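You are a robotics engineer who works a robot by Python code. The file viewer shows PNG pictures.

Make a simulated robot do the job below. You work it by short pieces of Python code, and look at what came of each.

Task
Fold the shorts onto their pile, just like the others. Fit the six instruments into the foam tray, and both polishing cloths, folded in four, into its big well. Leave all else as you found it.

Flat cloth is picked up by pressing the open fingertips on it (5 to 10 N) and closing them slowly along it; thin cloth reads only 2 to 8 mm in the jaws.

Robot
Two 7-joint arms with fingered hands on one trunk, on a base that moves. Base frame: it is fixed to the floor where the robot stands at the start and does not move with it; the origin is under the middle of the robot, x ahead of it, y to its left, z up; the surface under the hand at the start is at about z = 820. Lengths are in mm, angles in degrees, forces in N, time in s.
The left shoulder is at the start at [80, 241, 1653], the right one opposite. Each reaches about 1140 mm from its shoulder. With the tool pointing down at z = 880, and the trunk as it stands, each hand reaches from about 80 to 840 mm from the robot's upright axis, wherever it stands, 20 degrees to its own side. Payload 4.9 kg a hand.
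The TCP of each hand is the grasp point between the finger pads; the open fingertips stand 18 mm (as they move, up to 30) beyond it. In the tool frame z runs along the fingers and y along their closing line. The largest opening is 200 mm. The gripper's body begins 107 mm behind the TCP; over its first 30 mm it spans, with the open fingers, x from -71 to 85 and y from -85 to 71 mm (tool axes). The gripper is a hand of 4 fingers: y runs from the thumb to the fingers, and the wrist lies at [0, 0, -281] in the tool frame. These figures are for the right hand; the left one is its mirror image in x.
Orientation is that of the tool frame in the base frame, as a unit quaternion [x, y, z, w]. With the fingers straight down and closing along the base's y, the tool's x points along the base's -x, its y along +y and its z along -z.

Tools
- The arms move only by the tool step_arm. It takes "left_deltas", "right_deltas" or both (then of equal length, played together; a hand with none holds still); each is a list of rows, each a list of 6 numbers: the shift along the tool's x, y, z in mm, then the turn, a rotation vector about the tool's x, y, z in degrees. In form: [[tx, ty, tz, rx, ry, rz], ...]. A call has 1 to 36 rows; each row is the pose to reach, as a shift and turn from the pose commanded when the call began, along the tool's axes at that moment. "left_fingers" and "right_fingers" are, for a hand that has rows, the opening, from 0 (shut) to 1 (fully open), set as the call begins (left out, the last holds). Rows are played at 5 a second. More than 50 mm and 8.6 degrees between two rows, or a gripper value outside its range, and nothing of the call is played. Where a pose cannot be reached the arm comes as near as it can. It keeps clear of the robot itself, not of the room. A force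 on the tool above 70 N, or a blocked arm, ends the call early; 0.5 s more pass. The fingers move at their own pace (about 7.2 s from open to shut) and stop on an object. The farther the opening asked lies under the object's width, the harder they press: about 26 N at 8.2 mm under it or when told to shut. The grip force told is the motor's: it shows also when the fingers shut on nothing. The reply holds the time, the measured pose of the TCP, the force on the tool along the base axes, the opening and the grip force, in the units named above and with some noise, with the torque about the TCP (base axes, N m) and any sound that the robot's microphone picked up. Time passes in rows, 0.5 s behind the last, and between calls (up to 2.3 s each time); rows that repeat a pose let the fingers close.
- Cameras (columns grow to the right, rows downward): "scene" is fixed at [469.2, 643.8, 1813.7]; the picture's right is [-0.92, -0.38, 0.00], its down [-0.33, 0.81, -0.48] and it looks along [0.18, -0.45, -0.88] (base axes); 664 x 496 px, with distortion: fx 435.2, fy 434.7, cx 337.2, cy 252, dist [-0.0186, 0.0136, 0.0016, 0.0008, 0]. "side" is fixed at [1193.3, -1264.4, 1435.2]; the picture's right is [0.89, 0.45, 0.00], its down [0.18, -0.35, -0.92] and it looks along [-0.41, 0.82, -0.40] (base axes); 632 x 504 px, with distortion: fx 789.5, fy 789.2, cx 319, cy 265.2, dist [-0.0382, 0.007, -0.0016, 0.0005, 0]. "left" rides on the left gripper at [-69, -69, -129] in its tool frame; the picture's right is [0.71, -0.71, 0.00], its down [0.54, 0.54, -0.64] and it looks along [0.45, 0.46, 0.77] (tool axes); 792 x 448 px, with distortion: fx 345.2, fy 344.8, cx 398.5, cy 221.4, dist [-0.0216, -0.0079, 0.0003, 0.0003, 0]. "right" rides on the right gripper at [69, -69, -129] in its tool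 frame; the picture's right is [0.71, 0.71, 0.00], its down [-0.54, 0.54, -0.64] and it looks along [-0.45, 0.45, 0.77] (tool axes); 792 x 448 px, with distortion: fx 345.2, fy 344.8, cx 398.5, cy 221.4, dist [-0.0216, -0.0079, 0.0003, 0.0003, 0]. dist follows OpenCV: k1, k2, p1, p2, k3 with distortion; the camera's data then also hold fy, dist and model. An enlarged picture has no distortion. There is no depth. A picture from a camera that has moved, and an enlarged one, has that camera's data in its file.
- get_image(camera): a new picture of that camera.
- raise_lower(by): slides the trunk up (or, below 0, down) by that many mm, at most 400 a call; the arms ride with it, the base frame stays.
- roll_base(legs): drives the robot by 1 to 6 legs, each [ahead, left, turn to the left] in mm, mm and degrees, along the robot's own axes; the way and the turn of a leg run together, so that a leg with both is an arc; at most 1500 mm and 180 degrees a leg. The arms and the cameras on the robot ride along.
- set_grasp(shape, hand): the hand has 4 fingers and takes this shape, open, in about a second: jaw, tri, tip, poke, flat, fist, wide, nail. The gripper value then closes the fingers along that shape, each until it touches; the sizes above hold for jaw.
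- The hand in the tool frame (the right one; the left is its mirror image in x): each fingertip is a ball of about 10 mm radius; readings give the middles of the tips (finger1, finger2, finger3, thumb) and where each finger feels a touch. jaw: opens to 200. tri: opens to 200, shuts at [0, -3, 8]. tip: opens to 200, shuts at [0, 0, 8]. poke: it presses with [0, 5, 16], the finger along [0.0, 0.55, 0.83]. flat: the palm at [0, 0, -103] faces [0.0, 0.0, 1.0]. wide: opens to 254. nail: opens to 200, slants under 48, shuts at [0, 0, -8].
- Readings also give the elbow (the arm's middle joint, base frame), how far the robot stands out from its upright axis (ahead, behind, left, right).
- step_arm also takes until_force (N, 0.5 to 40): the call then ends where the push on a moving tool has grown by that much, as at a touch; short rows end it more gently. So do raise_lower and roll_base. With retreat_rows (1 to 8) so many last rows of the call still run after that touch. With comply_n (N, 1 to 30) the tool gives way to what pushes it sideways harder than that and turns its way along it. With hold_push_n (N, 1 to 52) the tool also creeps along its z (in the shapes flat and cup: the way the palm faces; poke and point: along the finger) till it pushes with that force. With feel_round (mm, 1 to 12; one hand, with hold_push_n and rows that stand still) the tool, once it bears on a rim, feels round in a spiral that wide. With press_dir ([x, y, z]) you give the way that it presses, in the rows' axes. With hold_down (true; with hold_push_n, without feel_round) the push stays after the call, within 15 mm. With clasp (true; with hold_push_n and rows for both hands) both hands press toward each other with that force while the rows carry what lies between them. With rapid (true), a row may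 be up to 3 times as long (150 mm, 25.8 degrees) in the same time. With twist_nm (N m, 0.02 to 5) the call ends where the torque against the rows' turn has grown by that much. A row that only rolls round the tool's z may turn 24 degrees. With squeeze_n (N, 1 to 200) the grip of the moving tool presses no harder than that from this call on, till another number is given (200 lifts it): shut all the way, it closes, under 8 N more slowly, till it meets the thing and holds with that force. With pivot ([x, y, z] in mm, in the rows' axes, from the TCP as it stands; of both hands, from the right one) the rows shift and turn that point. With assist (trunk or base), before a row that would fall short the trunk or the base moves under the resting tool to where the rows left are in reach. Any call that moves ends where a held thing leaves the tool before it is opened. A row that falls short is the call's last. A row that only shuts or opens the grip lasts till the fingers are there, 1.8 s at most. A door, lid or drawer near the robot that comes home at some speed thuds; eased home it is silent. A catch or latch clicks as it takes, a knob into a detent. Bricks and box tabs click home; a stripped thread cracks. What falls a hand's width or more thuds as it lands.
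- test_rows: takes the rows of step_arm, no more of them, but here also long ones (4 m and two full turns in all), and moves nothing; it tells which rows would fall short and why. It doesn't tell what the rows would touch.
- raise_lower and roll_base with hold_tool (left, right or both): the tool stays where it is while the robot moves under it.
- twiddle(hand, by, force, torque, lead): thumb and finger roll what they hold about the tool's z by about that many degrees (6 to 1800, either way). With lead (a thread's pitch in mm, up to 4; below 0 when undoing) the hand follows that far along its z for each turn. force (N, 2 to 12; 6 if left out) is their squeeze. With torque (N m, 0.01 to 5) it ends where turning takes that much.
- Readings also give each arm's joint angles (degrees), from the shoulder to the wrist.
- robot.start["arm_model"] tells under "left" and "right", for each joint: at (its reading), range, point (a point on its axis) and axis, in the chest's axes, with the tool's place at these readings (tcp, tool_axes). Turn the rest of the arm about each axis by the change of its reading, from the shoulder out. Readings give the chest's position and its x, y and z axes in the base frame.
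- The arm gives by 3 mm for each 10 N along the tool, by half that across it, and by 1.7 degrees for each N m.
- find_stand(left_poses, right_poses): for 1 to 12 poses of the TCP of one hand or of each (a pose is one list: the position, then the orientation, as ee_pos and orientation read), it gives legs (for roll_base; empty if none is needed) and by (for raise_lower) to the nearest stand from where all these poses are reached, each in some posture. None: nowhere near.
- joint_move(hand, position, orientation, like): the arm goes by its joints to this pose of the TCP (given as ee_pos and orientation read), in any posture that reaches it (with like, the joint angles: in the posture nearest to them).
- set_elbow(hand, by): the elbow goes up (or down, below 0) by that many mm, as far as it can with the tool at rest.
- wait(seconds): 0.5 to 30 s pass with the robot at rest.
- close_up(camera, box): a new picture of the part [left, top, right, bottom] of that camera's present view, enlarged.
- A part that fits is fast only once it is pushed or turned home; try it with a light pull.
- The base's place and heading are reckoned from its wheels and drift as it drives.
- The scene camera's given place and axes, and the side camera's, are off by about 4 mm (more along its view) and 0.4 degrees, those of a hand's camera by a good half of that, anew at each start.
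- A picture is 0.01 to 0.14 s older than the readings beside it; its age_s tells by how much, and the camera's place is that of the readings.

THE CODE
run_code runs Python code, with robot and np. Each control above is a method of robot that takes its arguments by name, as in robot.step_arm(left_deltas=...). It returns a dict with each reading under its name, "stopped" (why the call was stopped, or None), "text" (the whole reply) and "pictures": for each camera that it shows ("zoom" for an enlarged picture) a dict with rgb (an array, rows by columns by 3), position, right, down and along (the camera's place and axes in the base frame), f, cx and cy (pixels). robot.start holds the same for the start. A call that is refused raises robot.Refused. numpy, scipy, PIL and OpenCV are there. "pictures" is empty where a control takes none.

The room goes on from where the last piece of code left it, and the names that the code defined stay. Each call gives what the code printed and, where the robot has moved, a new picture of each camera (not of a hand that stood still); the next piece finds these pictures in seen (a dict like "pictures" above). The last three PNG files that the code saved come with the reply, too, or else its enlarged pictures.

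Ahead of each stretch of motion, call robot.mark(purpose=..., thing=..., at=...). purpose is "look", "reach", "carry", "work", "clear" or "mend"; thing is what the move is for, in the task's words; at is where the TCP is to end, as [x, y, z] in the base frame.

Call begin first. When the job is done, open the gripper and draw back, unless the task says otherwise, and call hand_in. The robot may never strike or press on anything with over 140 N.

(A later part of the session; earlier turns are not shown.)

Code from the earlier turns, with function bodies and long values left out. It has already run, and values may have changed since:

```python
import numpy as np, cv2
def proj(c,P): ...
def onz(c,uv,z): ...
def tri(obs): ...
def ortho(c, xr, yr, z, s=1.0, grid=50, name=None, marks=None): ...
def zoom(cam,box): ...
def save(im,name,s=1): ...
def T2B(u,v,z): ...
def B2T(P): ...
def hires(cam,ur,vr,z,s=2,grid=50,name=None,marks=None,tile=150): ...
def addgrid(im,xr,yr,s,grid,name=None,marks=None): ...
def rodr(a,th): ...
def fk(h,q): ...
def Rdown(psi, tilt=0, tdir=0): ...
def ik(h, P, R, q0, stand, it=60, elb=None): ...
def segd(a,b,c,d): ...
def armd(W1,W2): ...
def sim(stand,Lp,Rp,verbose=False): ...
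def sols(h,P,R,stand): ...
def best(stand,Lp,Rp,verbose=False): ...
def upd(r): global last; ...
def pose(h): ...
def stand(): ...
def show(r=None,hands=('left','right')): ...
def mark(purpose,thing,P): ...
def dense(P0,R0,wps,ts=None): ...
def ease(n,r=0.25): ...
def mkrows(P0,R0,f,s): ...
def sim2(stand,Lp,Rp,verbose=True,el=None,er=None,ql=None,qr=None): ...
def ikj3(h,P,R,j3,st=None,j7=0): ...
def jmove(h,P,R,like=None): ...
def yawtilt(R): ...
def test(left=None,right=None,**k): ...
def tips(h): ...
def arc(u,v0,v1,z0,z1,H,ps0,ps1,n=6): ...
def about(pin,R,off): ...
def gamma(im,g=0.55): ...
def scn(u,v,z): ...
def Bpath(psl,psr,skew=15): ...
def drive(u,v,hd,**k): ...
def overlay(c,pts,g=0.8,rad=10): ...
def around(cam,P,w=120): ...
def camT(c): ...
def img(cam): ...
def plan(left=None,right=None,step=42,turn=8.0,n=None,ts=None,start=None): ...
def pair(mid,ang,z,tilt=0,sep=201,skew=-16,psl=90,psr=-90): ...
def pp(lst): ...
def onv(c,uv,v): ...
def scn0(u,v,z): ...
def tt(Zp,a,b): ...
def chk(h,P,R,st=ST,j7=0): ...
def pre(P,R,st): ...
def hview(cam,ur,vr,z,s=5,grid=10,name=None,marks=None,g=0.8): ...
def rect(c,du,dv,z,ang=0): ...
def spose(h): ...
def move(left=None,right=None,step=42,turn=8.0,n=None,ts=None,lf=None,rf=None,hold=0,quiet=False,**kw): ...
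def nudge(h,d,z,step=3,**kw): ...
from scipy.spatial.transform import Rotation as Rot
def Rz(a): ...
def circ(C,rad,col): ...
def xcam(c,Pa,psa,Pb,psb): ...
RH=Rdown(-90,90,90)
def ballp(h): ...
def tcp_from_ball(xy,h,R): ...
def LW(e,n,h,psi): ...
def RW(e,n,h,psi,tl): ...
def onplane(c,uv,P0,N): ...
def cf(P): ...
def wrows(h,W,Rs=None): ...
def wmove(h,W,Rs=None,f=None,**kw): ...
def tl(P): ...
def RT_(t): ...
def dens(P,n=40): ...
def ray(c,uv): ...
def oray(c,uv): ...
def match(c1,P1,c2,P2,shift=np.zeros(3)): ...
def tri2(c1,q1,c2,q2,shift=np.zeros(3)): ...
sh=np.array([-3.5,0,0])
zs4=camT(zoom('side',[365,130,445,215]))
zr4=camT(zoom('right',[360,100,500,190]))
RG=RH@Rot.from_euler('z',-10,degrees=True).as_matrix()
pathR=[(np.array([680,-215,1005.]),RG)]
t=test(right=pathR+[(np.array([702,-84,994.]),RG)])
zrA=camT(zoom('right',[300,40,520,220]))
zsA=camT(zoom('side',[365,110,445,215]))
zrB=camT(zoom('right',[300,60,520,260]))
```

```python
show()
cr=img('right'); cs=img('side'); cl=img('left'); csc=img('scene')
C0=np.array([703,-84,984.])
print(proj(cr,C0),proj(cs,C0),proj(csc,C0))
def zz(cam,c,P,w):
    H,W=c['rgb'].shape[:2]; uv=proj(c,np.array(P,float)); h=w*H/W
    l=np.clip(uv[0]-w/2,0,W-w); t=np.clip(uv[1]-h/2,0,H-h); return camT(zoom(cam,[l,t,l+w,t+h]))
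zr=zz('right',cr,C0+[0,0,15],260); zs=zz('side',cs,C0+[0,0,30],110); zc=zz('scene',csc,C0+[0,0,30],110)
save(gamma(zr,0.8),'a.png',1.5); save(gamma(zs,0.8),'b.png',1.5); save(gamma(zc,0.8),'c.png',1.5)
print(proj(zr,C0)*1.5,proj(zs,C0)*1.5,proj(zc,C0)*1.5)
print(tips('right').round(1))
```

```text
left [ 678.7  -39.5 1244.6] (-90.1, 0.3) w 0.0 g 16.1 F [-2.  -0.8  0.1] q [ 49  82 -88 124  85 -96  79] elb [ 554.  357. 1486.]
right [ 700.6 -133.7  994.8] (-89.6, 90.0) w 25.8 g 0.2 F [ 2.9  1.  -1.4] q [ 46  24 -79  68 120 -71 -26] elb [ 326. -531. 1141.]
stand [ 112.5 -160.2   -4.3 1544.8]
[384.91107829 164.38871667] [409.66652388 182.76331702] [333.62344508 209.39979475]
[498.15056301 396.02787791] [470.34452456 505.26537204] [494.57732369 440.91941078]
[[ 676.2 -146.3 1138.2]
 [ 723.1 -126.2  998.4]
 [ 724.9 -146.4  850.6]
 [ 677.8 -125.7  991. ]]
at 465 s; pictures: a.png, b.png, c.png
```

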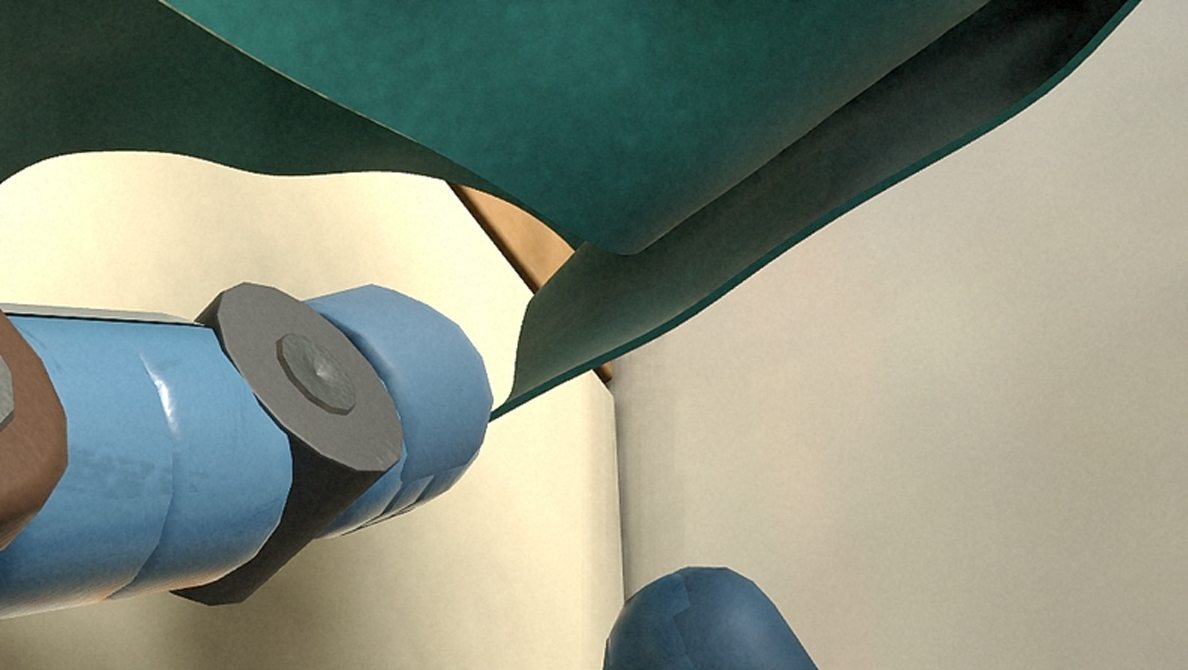

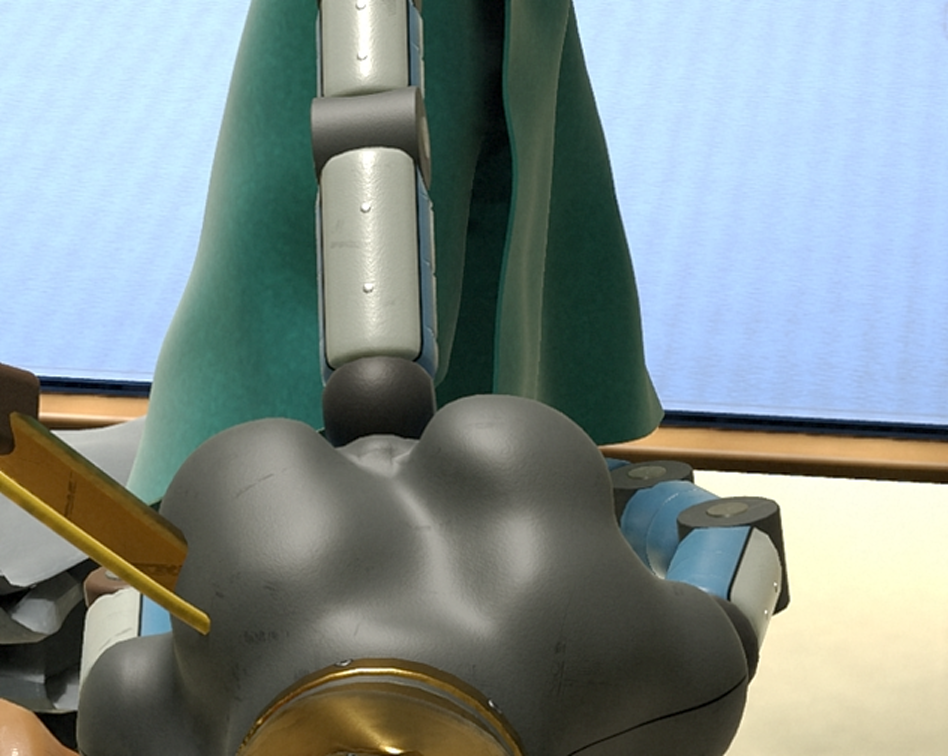

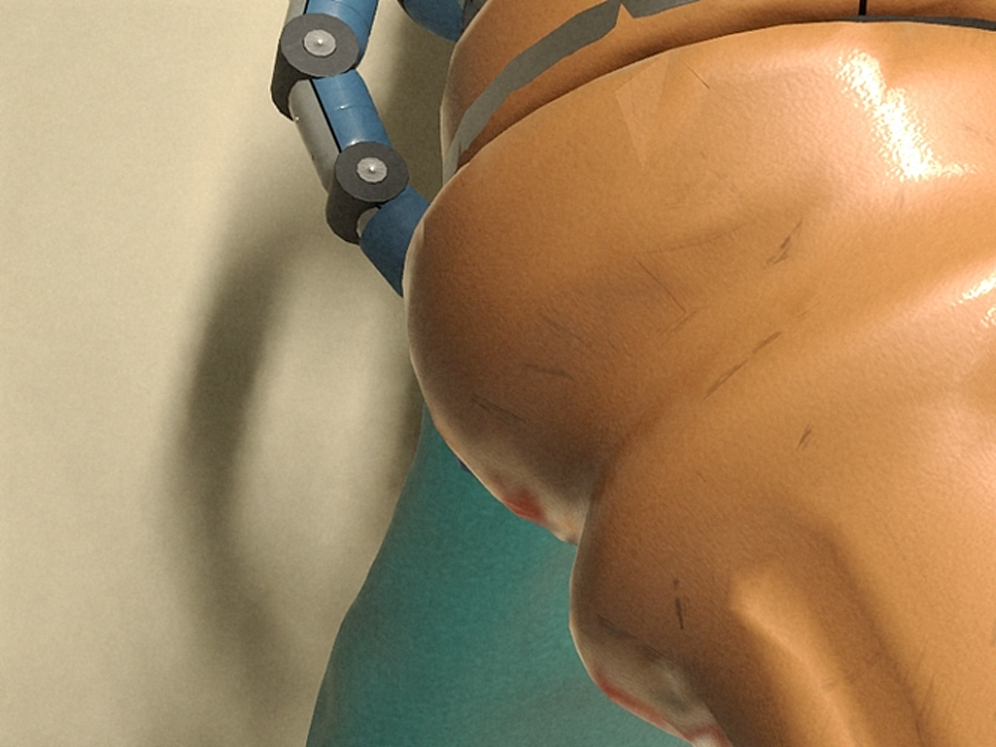

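```python
print('A',tri([(zrA,np.array([547,401])/1.5),(zsA,np.array([545,527])/1.5)]))
for q in [(490,420),(480,425)]:
    for v in (-100,-90,-80,-70): print(q,v,onv(zr,np.array(q)/1.5,v).round(1))
for q in [(497,390),(512,200),(505,60)]:
    for v in (-100,-90,-80,-70): print('side edge',q,v,onv(zs,np.array(q)/1.5,v).round(1))
# edge points in the right camera
for q in [(490,420),(600,368),(700,312),(850,205),(1040,97)]:
    print(q,[onv(zr,np.array(q)/1.5,v).round(0) for v in (-95,-85,-75)])
save(gamma(cr,0.8),'a.png',1.5); save(gamma(cl,0.8),'b.png',1.5); save(gamma(cs,0.8),'c.png',1.5)
```

```text
A (array([712.92320166, -80.4380156 , 981.95691277]), [0.8, 0.8])
(490, 420) -100 [ 697.9 -100.   987.3]
(490, 420) -90 [702.5 -90.  983.3]
(490, 420) -80 [707.1 -80.  979.3]
(490, 420) -70 [711.8 -70.  975.3]
(480, 425) -100 [ 697.8 -100.   985.8]
(480, 425) -90 [702.4 -90.  981.8]
(480, 425) -80 [707.  -80.  977.7]
(480, 425) -70 [711.6 -70.  973.7]
side edge (497, 390) -100 [ 708.8 -100.  1015.7]
side edge (497, 390) -90 [ 708.1  -90.  1012.8]
side edge (497, 390) -80 [ 707.5  -80.  1009.9]
side edge (497, 390) -70 [ 706.9  -70.  1007. ]
side edge (512, 200) -100 [ 710.  -100.  1058.7]
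side edge (512, 200) -90 [ 709.4  -90.  1056. ]
side edge (512, 200) -80 [ 708.8  -80.  1053.4]
side edge (512, 200) -70 [ 708.1  -70.  1050.8]
side edge (505, 60) -100 [ 707.  -100.  1089.5]
side edge (505, 60) -90 [ 706.4  -90.  1087.1]
side edge (505, 60) -80 [ 705.8  -80.  1084.7]
side edge (505, 60) -70 [ 705.1  -70.  1082.3]
(490, 420) [array([700., -95., 985.]), array([705., -85., 981.]), array([709., -75., 977.])]
(600, 368) [array([ 702.,  -95., 1001.]), array([707., -85., 998.]), array([712., -75., 995.])]
(700, 312) [array([ 703.,  -95., 1015.]), array([ 708.,  -85., 1012.]), array([ 712.,  -75., 1010.])]
(850, 205) [array([ 701.,  -95., 1036.]), array([ 706.,  -85., 1035.]), array([ 711.,  -75., 1034.])]
(1040, 97) [array([ 702.,  -95., 1058.]), array([ 707.,  -85., 1059.]), array([ 712.,  -75., 1059.])]
at 465 s; pictures: a.png, b.png, c.png
```

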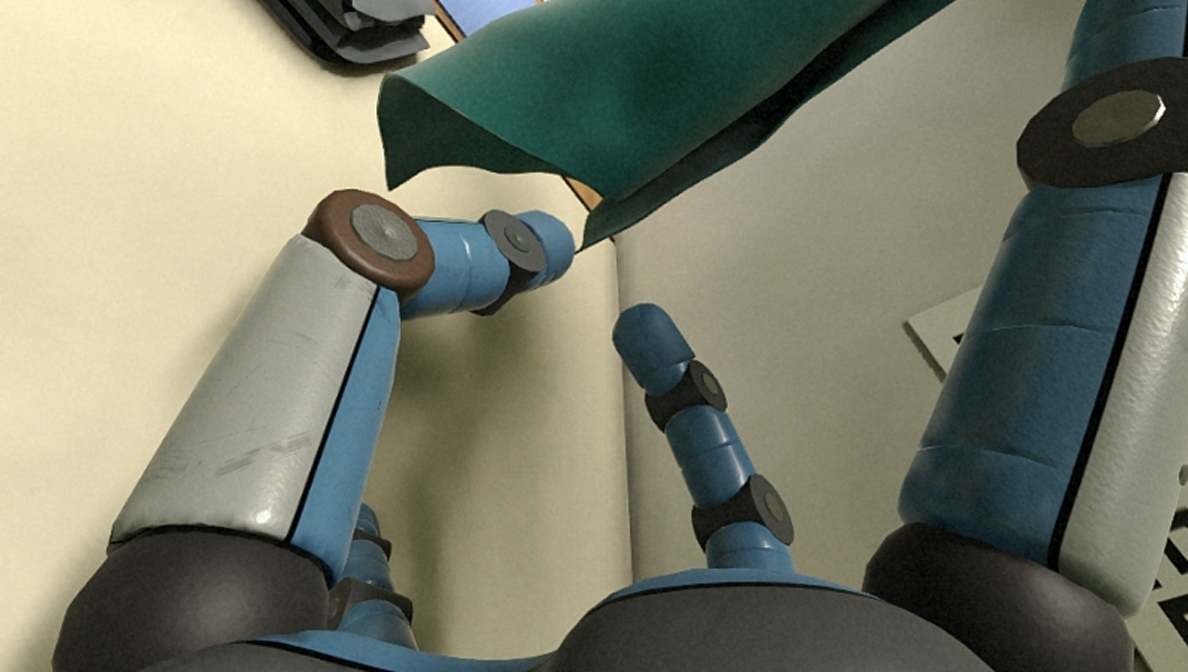

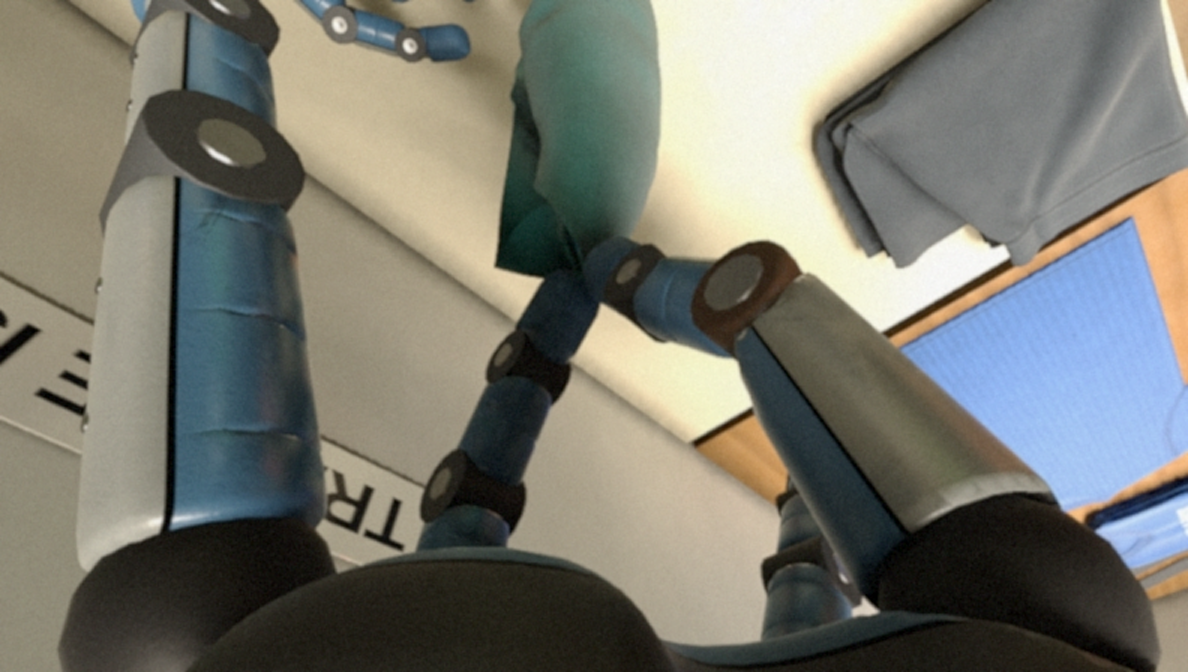

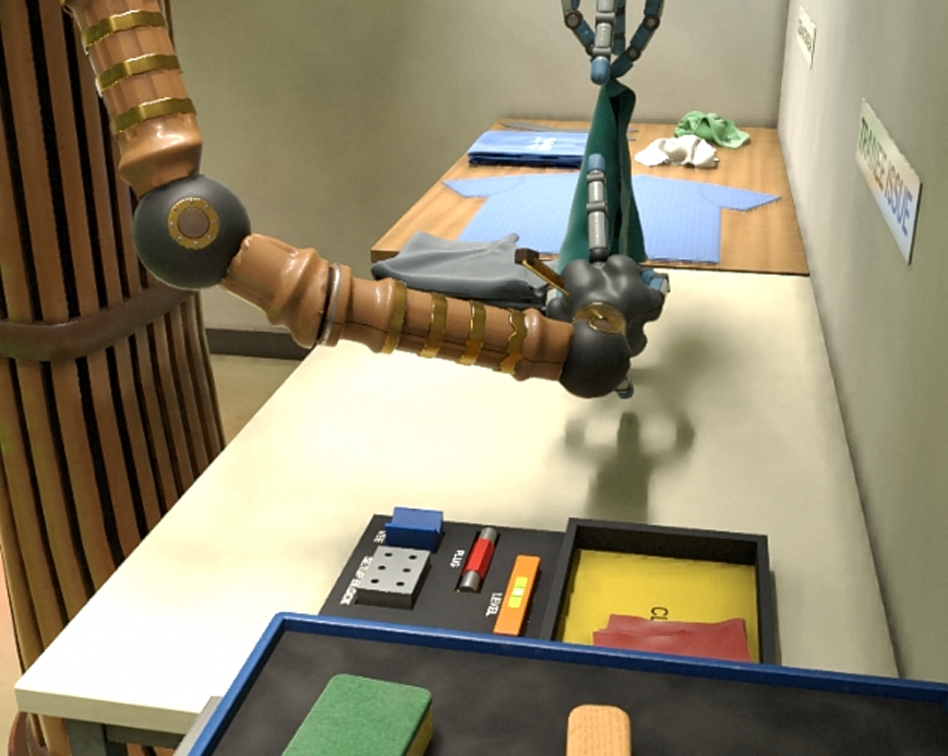

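```python
G=np.array([705.,-85,992.5])
mark('reach','teal polishing cloth',G)
r=move(right=[([702.5,-108,992],RG),(G,RG)],step=8,hold=1)
cr=img('right'); cs=img('side')
zr=zz('right',cr,G+[0,8,10],260); zs=zz('side',cs,G+[0,0,30],110)
save(gamma(zr,0.8),'a.png',1.5); save(gamma(zs,0.8),'b.png',1.5)
print(tips('right').round(1)); print(proj(zr,ballp('right'))*1.5)
```

```text
stopped: None | t 466.7
right [704.4 -85.6 992.8] (-89.7, 89.9) w 25.8 g 0.0 F [ 3.9  1.1 -1. ] q [ 39  24 -77  67 122 -66 -27] elb [ 342. -513. 1142.]
stand [ 112.5 -160.2   -4.3 1544.7]
  > right joints allow a turn about the tool's z of: [220.0, -150.0]
[[ 679.7  -98.1 1136.2]
 [ 727.   -78.1  996.4]
 [ 728.9  -98.4  848.7]
 [ 681.7  -77.5  988.9]]
[514.065644   379.89500542]
at 467 s; pictures: scene, right, side, a.png, b.png
```

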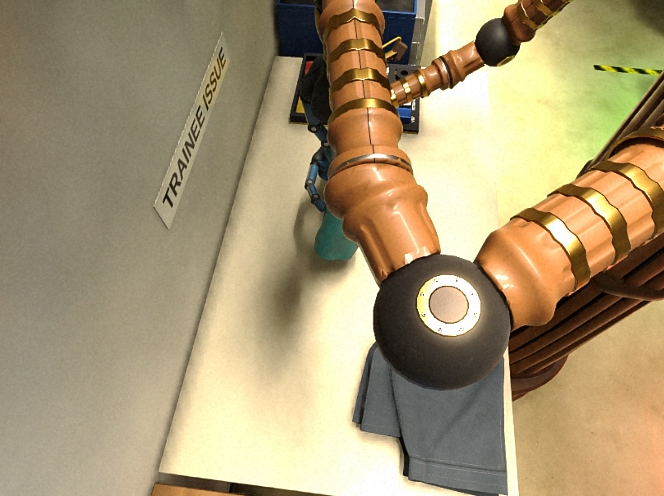

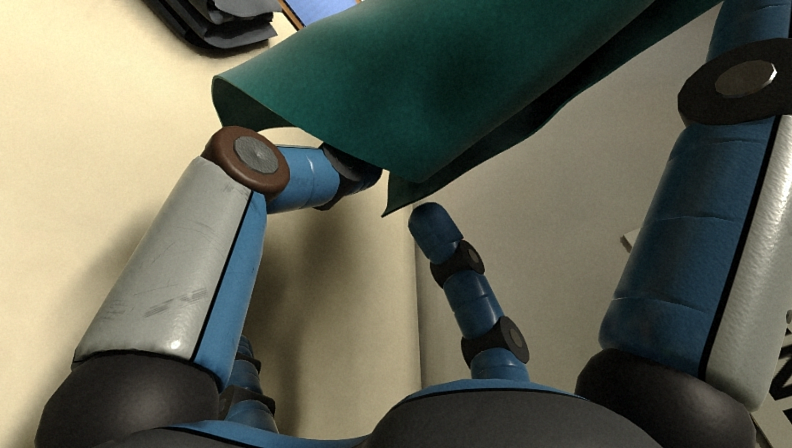

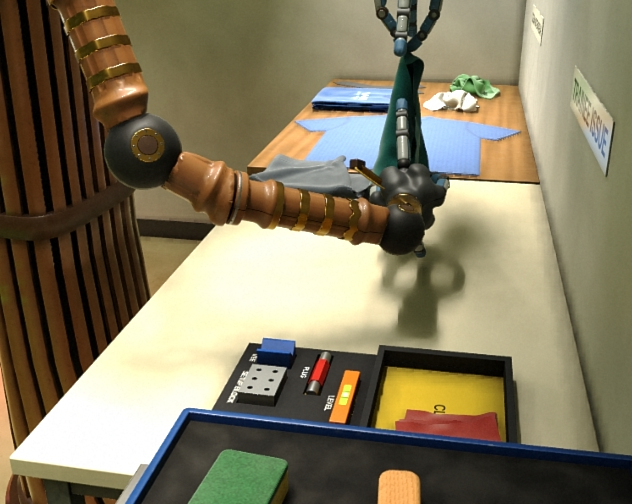

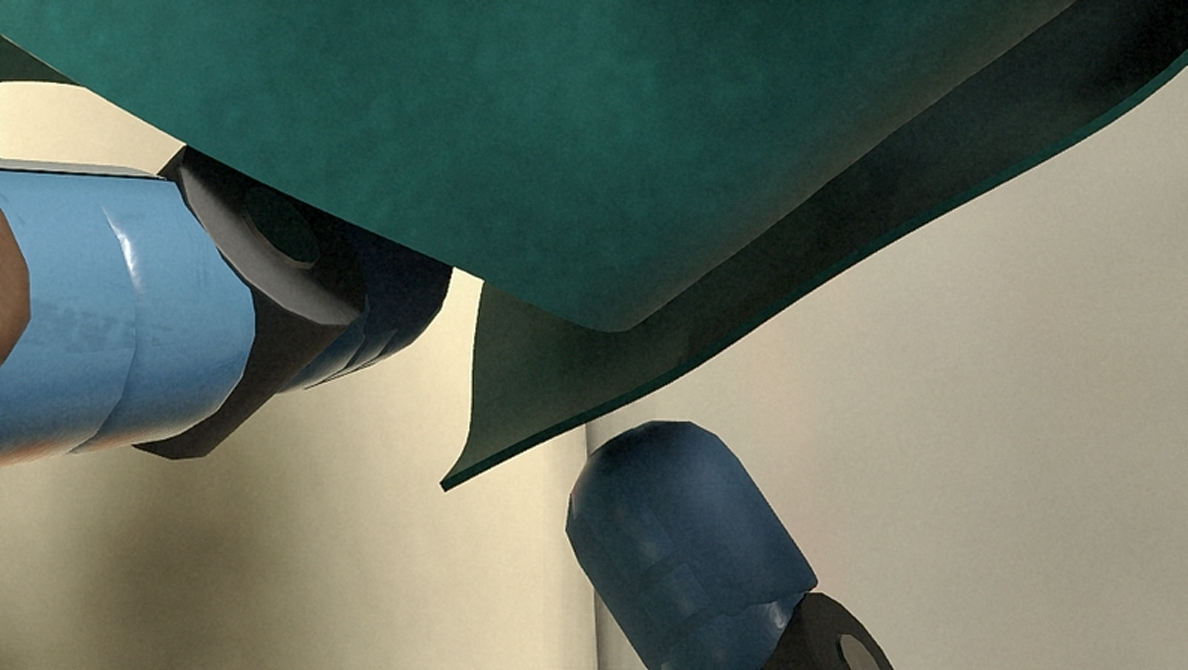

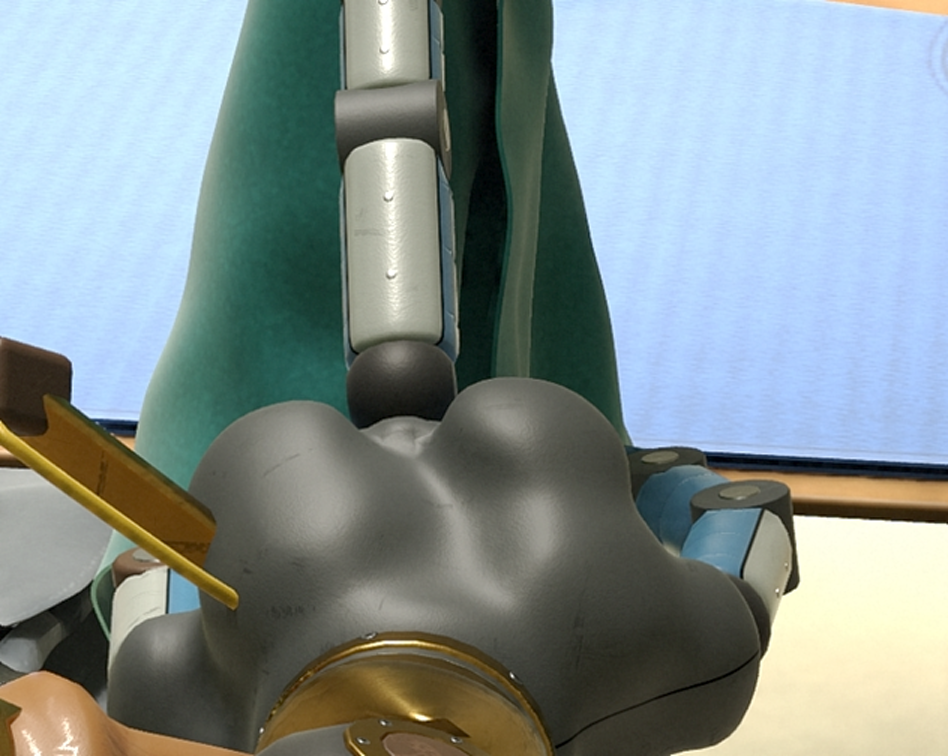

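```python
for q in [(443,487),(470,430),(484,282),(620,332),(690,365),(900,238)]:
    print(q,[onv(zr,np.array(q)/1.5,v).round(0) for v in (-100,-95,-90,-85,-80,-75,-70)])
for q in [(497,370),(508,190)]:
    for v in (-90,-80): print('side edge',q,v,onv(zs,np.array(q)/1.5,v).round(1))
print(ballp('right'))
```

```text
(443, 487) [array([ 698., -100.,  989.]), array([701., -95., 987.]), array([704., -90., 984.]), array([707., -85., 981.]), array([710., -80., 979.]), array([713., -75., 976.]), array([716., -70., 973.])]
(470, 430) [array([ 694., -100.,  995.]), array([697., -95., 993.]), array([700., -90., 991.]), array([703., -85., 988.]), array([706., -80., 986.]), array([709., -75., 984.]), array([711., -70., 981.])]
(484, 282) [array([ 682., -100., 1006.]), array([ 684.,  -95., 1004.]), array([ 687.,  -90., 1002.]), array([ 689.,  -85., 1000.]), array([691., -80., 998.]), array([694., -75., 996.]), array([696., -70., 994.])]
(620, 332) [array([ 693., -100., 1013.]), array([ 696.,  -95., 1011.]), array([ 699.,  -90., 1010.]), array([ 702.,  -85., 1008.]), array([ 704.,  -80., 1006.]), array([ 707.,  -75., 1005.]), array([ 710.,  -70., 1003.])]
(690, 365) [array([ 699., -100., 1016.]), array([ 703.,  -95., 1014.]), array([ 706.,  -90., 1013.]), array([ 709.,  -85., 1012.]), array([ 712.,  -80., 1010.]), array([ 715.,  -75., 1009.]), array([ 718.,  -70., 1007.])]
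(900, 238) [array([ 699., -100., 1037.]), array([ 702.,  -95., 1037.]), array([ 705.,  -90., 1036.]), array([ 708.,  -85., 1036.]), array([ 711.,  -80., 1035.]), array([ 714.,  -75., 1034.]), array([ 717.,  -70., 1034.])]
side edge (497, 370) -90 [ 711.2  -90.  1026.4]
side edge (497, 370) -80 [ 710.6  -80.  1023.6]
side edge (508, 190) -90 [ 711.7  -90.  1066.9]
side edge (508, 190) -80 [ 711.1  -80.  1064.3]
[704.35511389 -77.5740403  992.79247433]
at 467 s; pictures: none, as the robot has not moved
```

```python
G2=G+[1.0,0,2.0]
mark('reach','teal polishing cloth',G2)
r=wmove('right',[[1.0,0,2.0]]*7,f=0,squeeze_n=18); show(r,('right',))
cr=img('right'); zr=zz('right',cr,G2+[0,8,10],260); save(gamma(zr,0.8),'a.png',1.5)
print(np.linalg.norm(ballp('left')-ballp('right')),ballp('left'),ballp('right'))
```

```text
stopped: None | t 468.7
right [705.6 -85.4 995.1] (-89.7, 89.9) w 0.0 g 18.0 F [ 5.6  2.4 -0.9] q [ 39  25 -77  67 122 -66 -26] elb [ 343. -513. 1142.]
stand [ 112.5 -160.2   -4.3 1544.7]
  > right joints allow a turn about the tool's z of: [220.0, -150.0]
245.8510296621126 [ 678.75121566  -39.35871538 1236.5001281 ] [705.55032043 -77.39661054 995.09247433]
at 469 s; pictures: scene, right, side, a.png
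```

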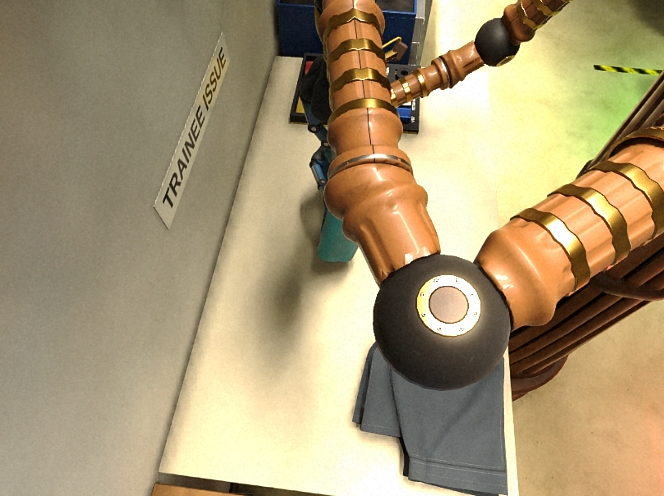

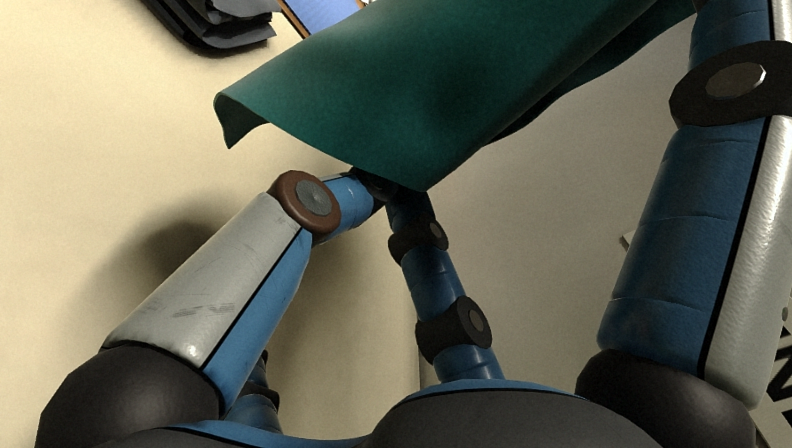

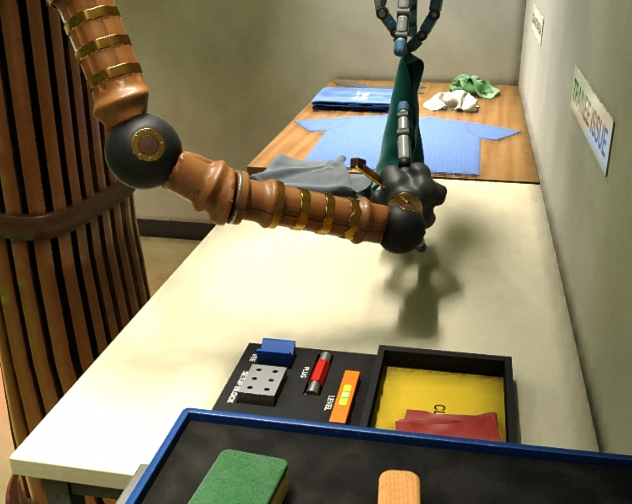

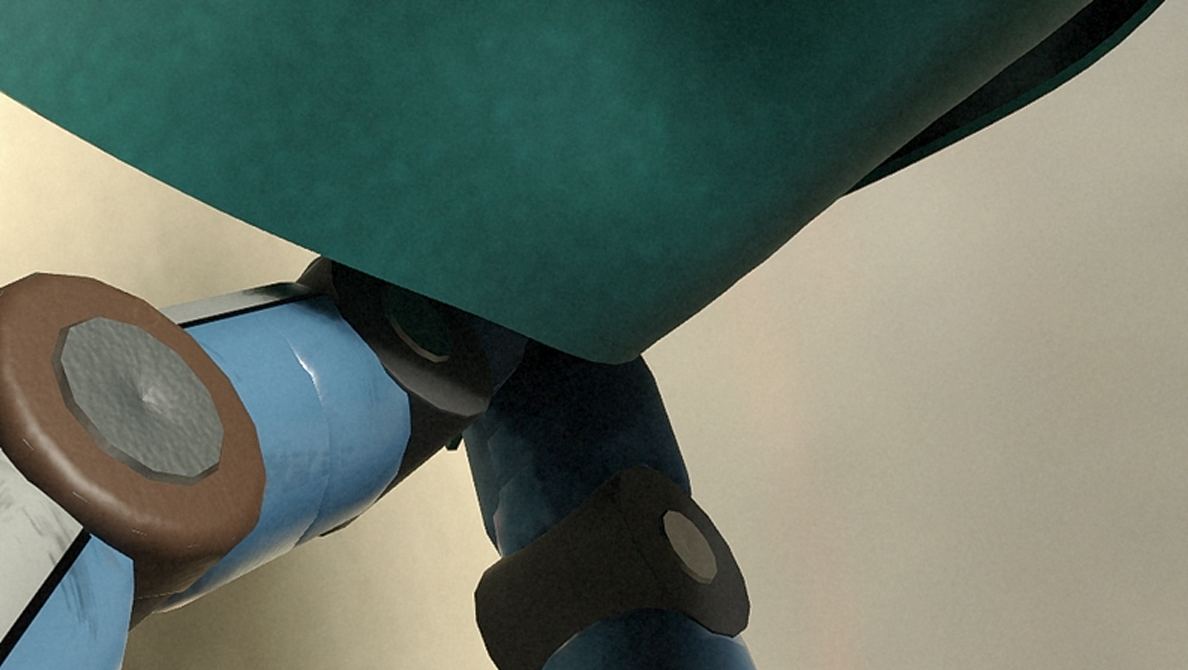

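```python
print(np.abs(Rdown(-80,90,90)-RG).max())
bl0,br0=ballp('left'),ballp('right'); m0=(bl0+br0)/2; d0=(br0-bl0); L0=np.linalg.norm(d0)
th0=np.degrees(np.arctan2(-d0[1],-d0[2])); du0=d0[0]
m1=np.array([560.,-160,1112]); SEP=234.
def sm(x): x=np.clip(x,0,1); return x*x*(3-2*x)
WL=[];WR=[]
for s in np.linspace(0,1,13)[1:]:
    th=th0+(90-th0)*s; L=L0+(SEP-L0)*sm(s*4); du=du0*(1-sm(s*1.2)); lp=np.sqrt(L*L-du*du)
    d=np.array([du,-lp*np.sin(np.radians(th)),-lp*np.cos(np.radians(th))])
    m=m0+(m1-m0)*sm(s); m[2]+=14*np.sin(np.pi*s)
    Rl=Rdown(-90-78*sm(s*1.6)); Rr=Rdown(-80+6*sm(s*2),90*(1-s),90)
    WL.append((m-d/2-Rl[:,2]*8,Rl)); WR.append((m+d/2-Rr[:,2]*8,Rr))
    print(round(s,2),WL[-1][0].round(),WR[-1][0].round(),round(np.linalg.norm(d)))
t=test(left=WL,right=WR,step=20,turn=5)
```

```text
2.220446049250313e-16
0.08 [ 677.  -28. 1244.] [ 703. -101. 1004.] 243
0.17 [ 670.  -21. 1239.] [ 694. -119. 1016.] 237
0.25 [ 661.  -17. 1235.] [ 682. -139. 1026.] 234
0.33 [ 649.  -16. 1229.] [ 667. -160. 1037.] 234
0.42 [ 636.  -17. 1222.] [ 649. -182. 1047.] 234
0.5 [ 621.  -20. 1212.] [ 631. -204. 1058.] 234
0.58 [ 607.  -25. 1200.] [ 613. -224. 1068.] 234
0.67 [ 593.  -29. 1186.] [ 596. -242. 1079.] 234
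0.75 [ 580.  -34. 1171.] [ 581. -257. 1089.] 234
0.83 [ 570.  -39. 1155.] [ 570. -268. 1100.] 234
0.92 [ 563.  -42. 1137.] [ 563. -275. 1110.] 234
1.0 [ 560.  -43. 1120.] [ 560. -277. 1120.] 234
34 rows; every row is in reach
at 471 s; pictures: scene, side
```

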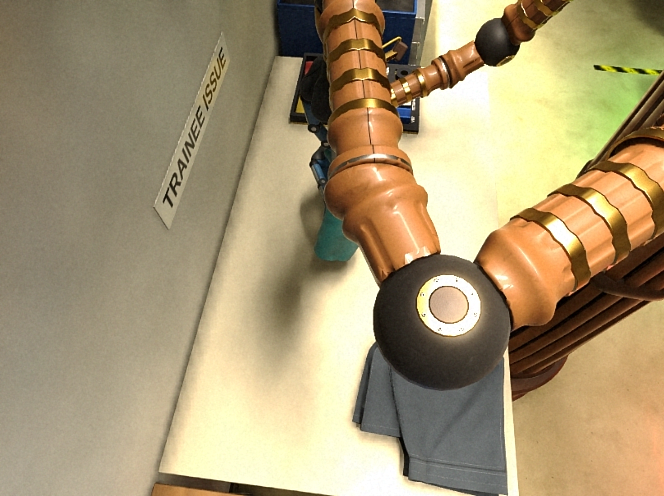

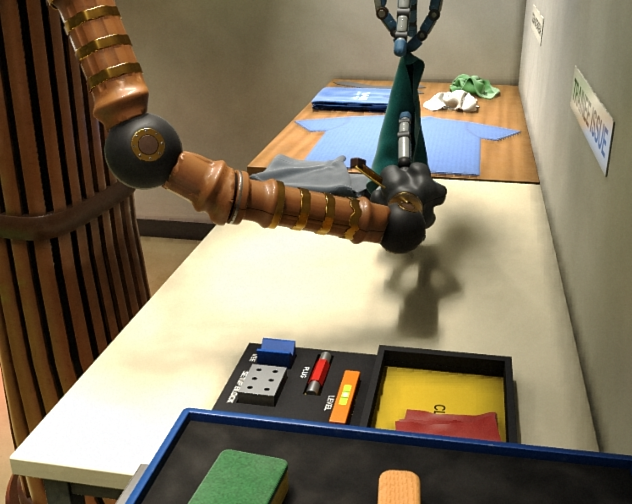

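```python
SEP=230.
WL=[];WR=[]
for s in np.linspace(0,1,13)[1:]:
    th=th0+(90-th0)*s; L=L0+(SEP-L0)*sm(s*3); du=du0*(1-sm(s*1.2)); lp=np.sqrt(L*L-du*du)
    d=np.array([du,-lp*np.sin(np.radians(th)),-lp*np.cos(np.radians(th))])
    m=m0+(m1-m0)*sm(s); m[2]+=14*np.sin(np.pi*s)
    Rl=Rdown(-90-78*sm(s*1.6)); Rr=Rdown(-80+6*sm(s*2),90*(1-s),90)
    WL.append((m-d/2-Rl[:,2]*8,Rl)); WR.append((m+d/2-Rr[:,2]*8,Rr))
mark('work','teal polishing cloth',WR[-1][0])
r=move(left=WL,right=WR,step=22,turn=5.5,hold=2)
cs=img('side'); zs=zz('side',cs,[560,-160,990],330); save(gamma(zs,0.8),'a.png',1.5)
csc=img('scene'); zc=zz('scene',csc,[560,-160,990],220); save(gamma(zc,0.8),'b.png',1.5)
```

```text
stopped: None | t 477.2
left [ 558.6  -44.9 1120. ] (-167.8, 0.3) w 0.0 g 16.1 F [-1.9 -1.4 -1. ] q [  52   76 -108  138   68  -89   14] elb [ 530.  367. 1429.]
right [ 559.5 -276.3 1121.1] (-74.0, 0.3) w 0.0 g 17.7 F [ 0.5  2.  -0.8] q [  44   66 -100  132   66  -98   68] elb [ 476. -683. 1358.]
stand [ 112.5 -160.2   -4.3 1545.2]
  > left joints allow a turn about the tool's z of: [200.0, -170.0]
  > right joints allow a turn about the tool's z of: [110.0, -250.0]
at 478 s; pictures: scene, right, left, side, a.png, b.png
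```

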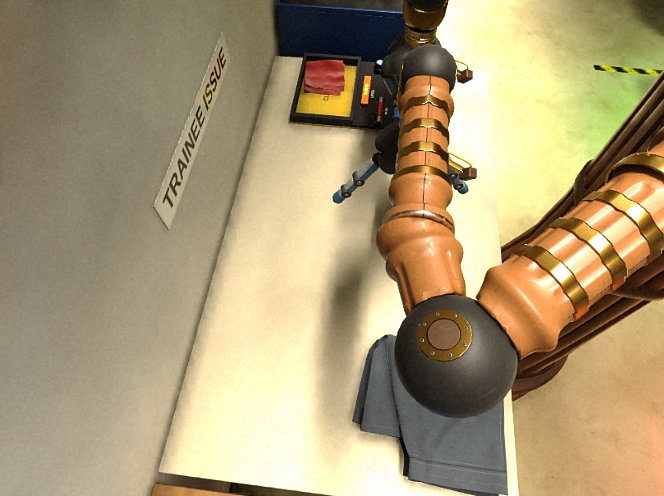

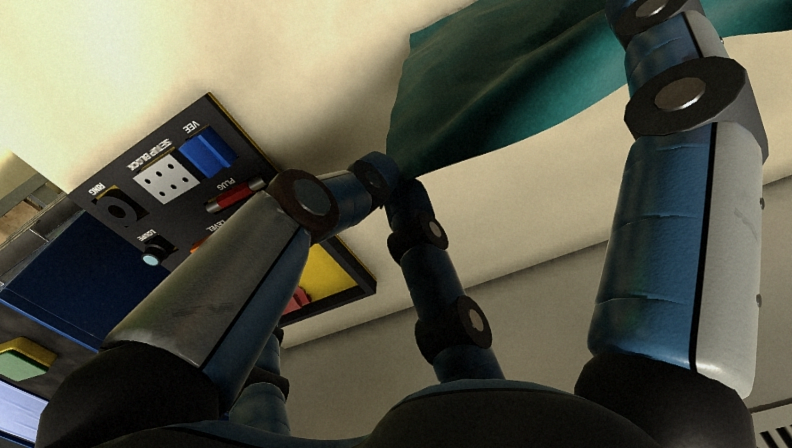

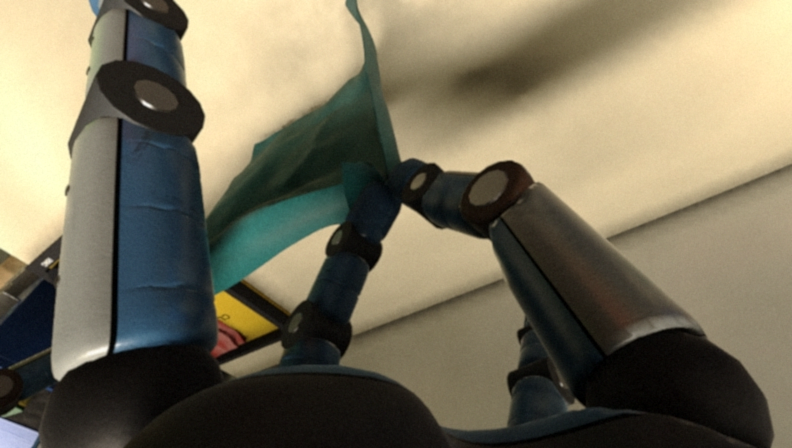

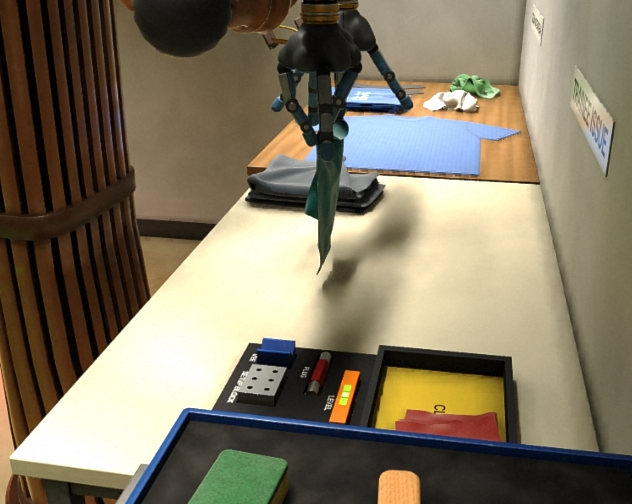

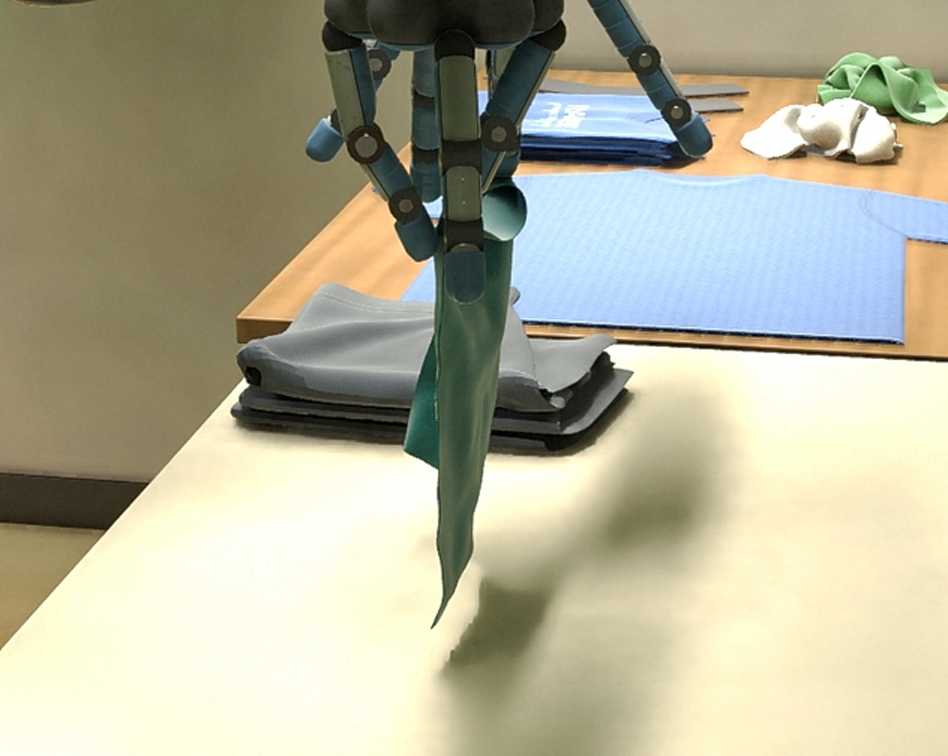

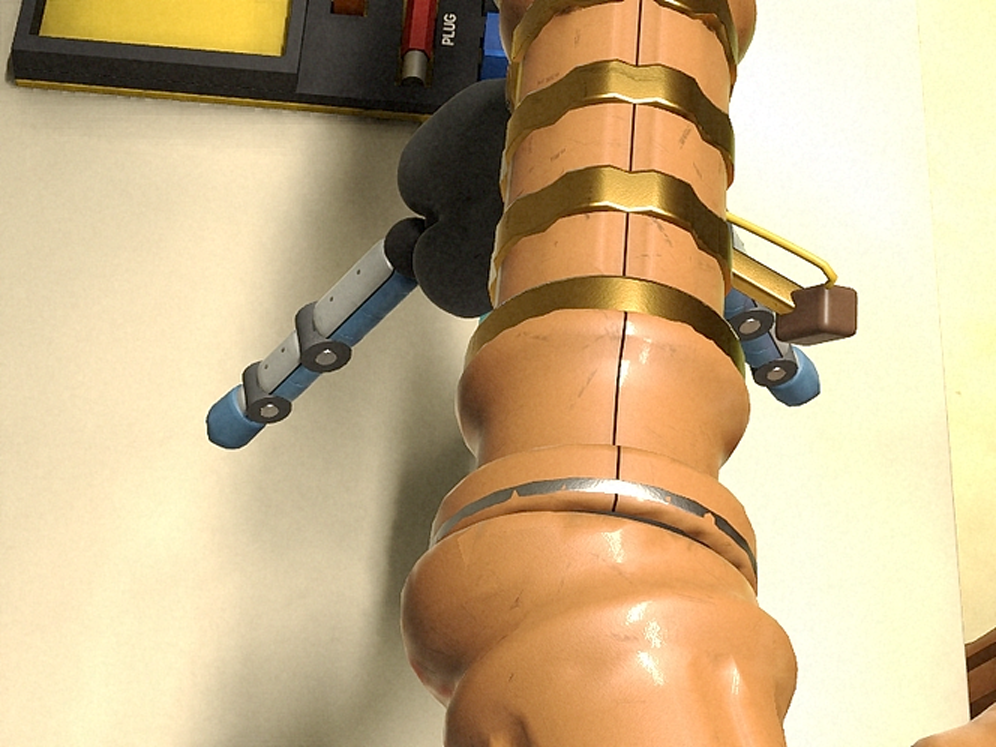

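```python
cl=img('left'); cr=img('right'); cs=img('side')
zl=camT(zoom('left',[180,0,500,300])); zr=camT(zoom('right',[370,0,792,220])); zs=zz('side',cs,[560,-160,990],260)
save(gamma(zl,0.7),'a.png',1.5); save(gamma(zr,0.6),'b.png',1.5); save(gamma(zs,0.8),'c.png',1.5)
print(zl['rgb'].shape,zr['rgb'].shape)
```

```text
(447, 792, 3) (447, 792, 3)
at 478 s; pictures: a.png, b.png, c.png
```

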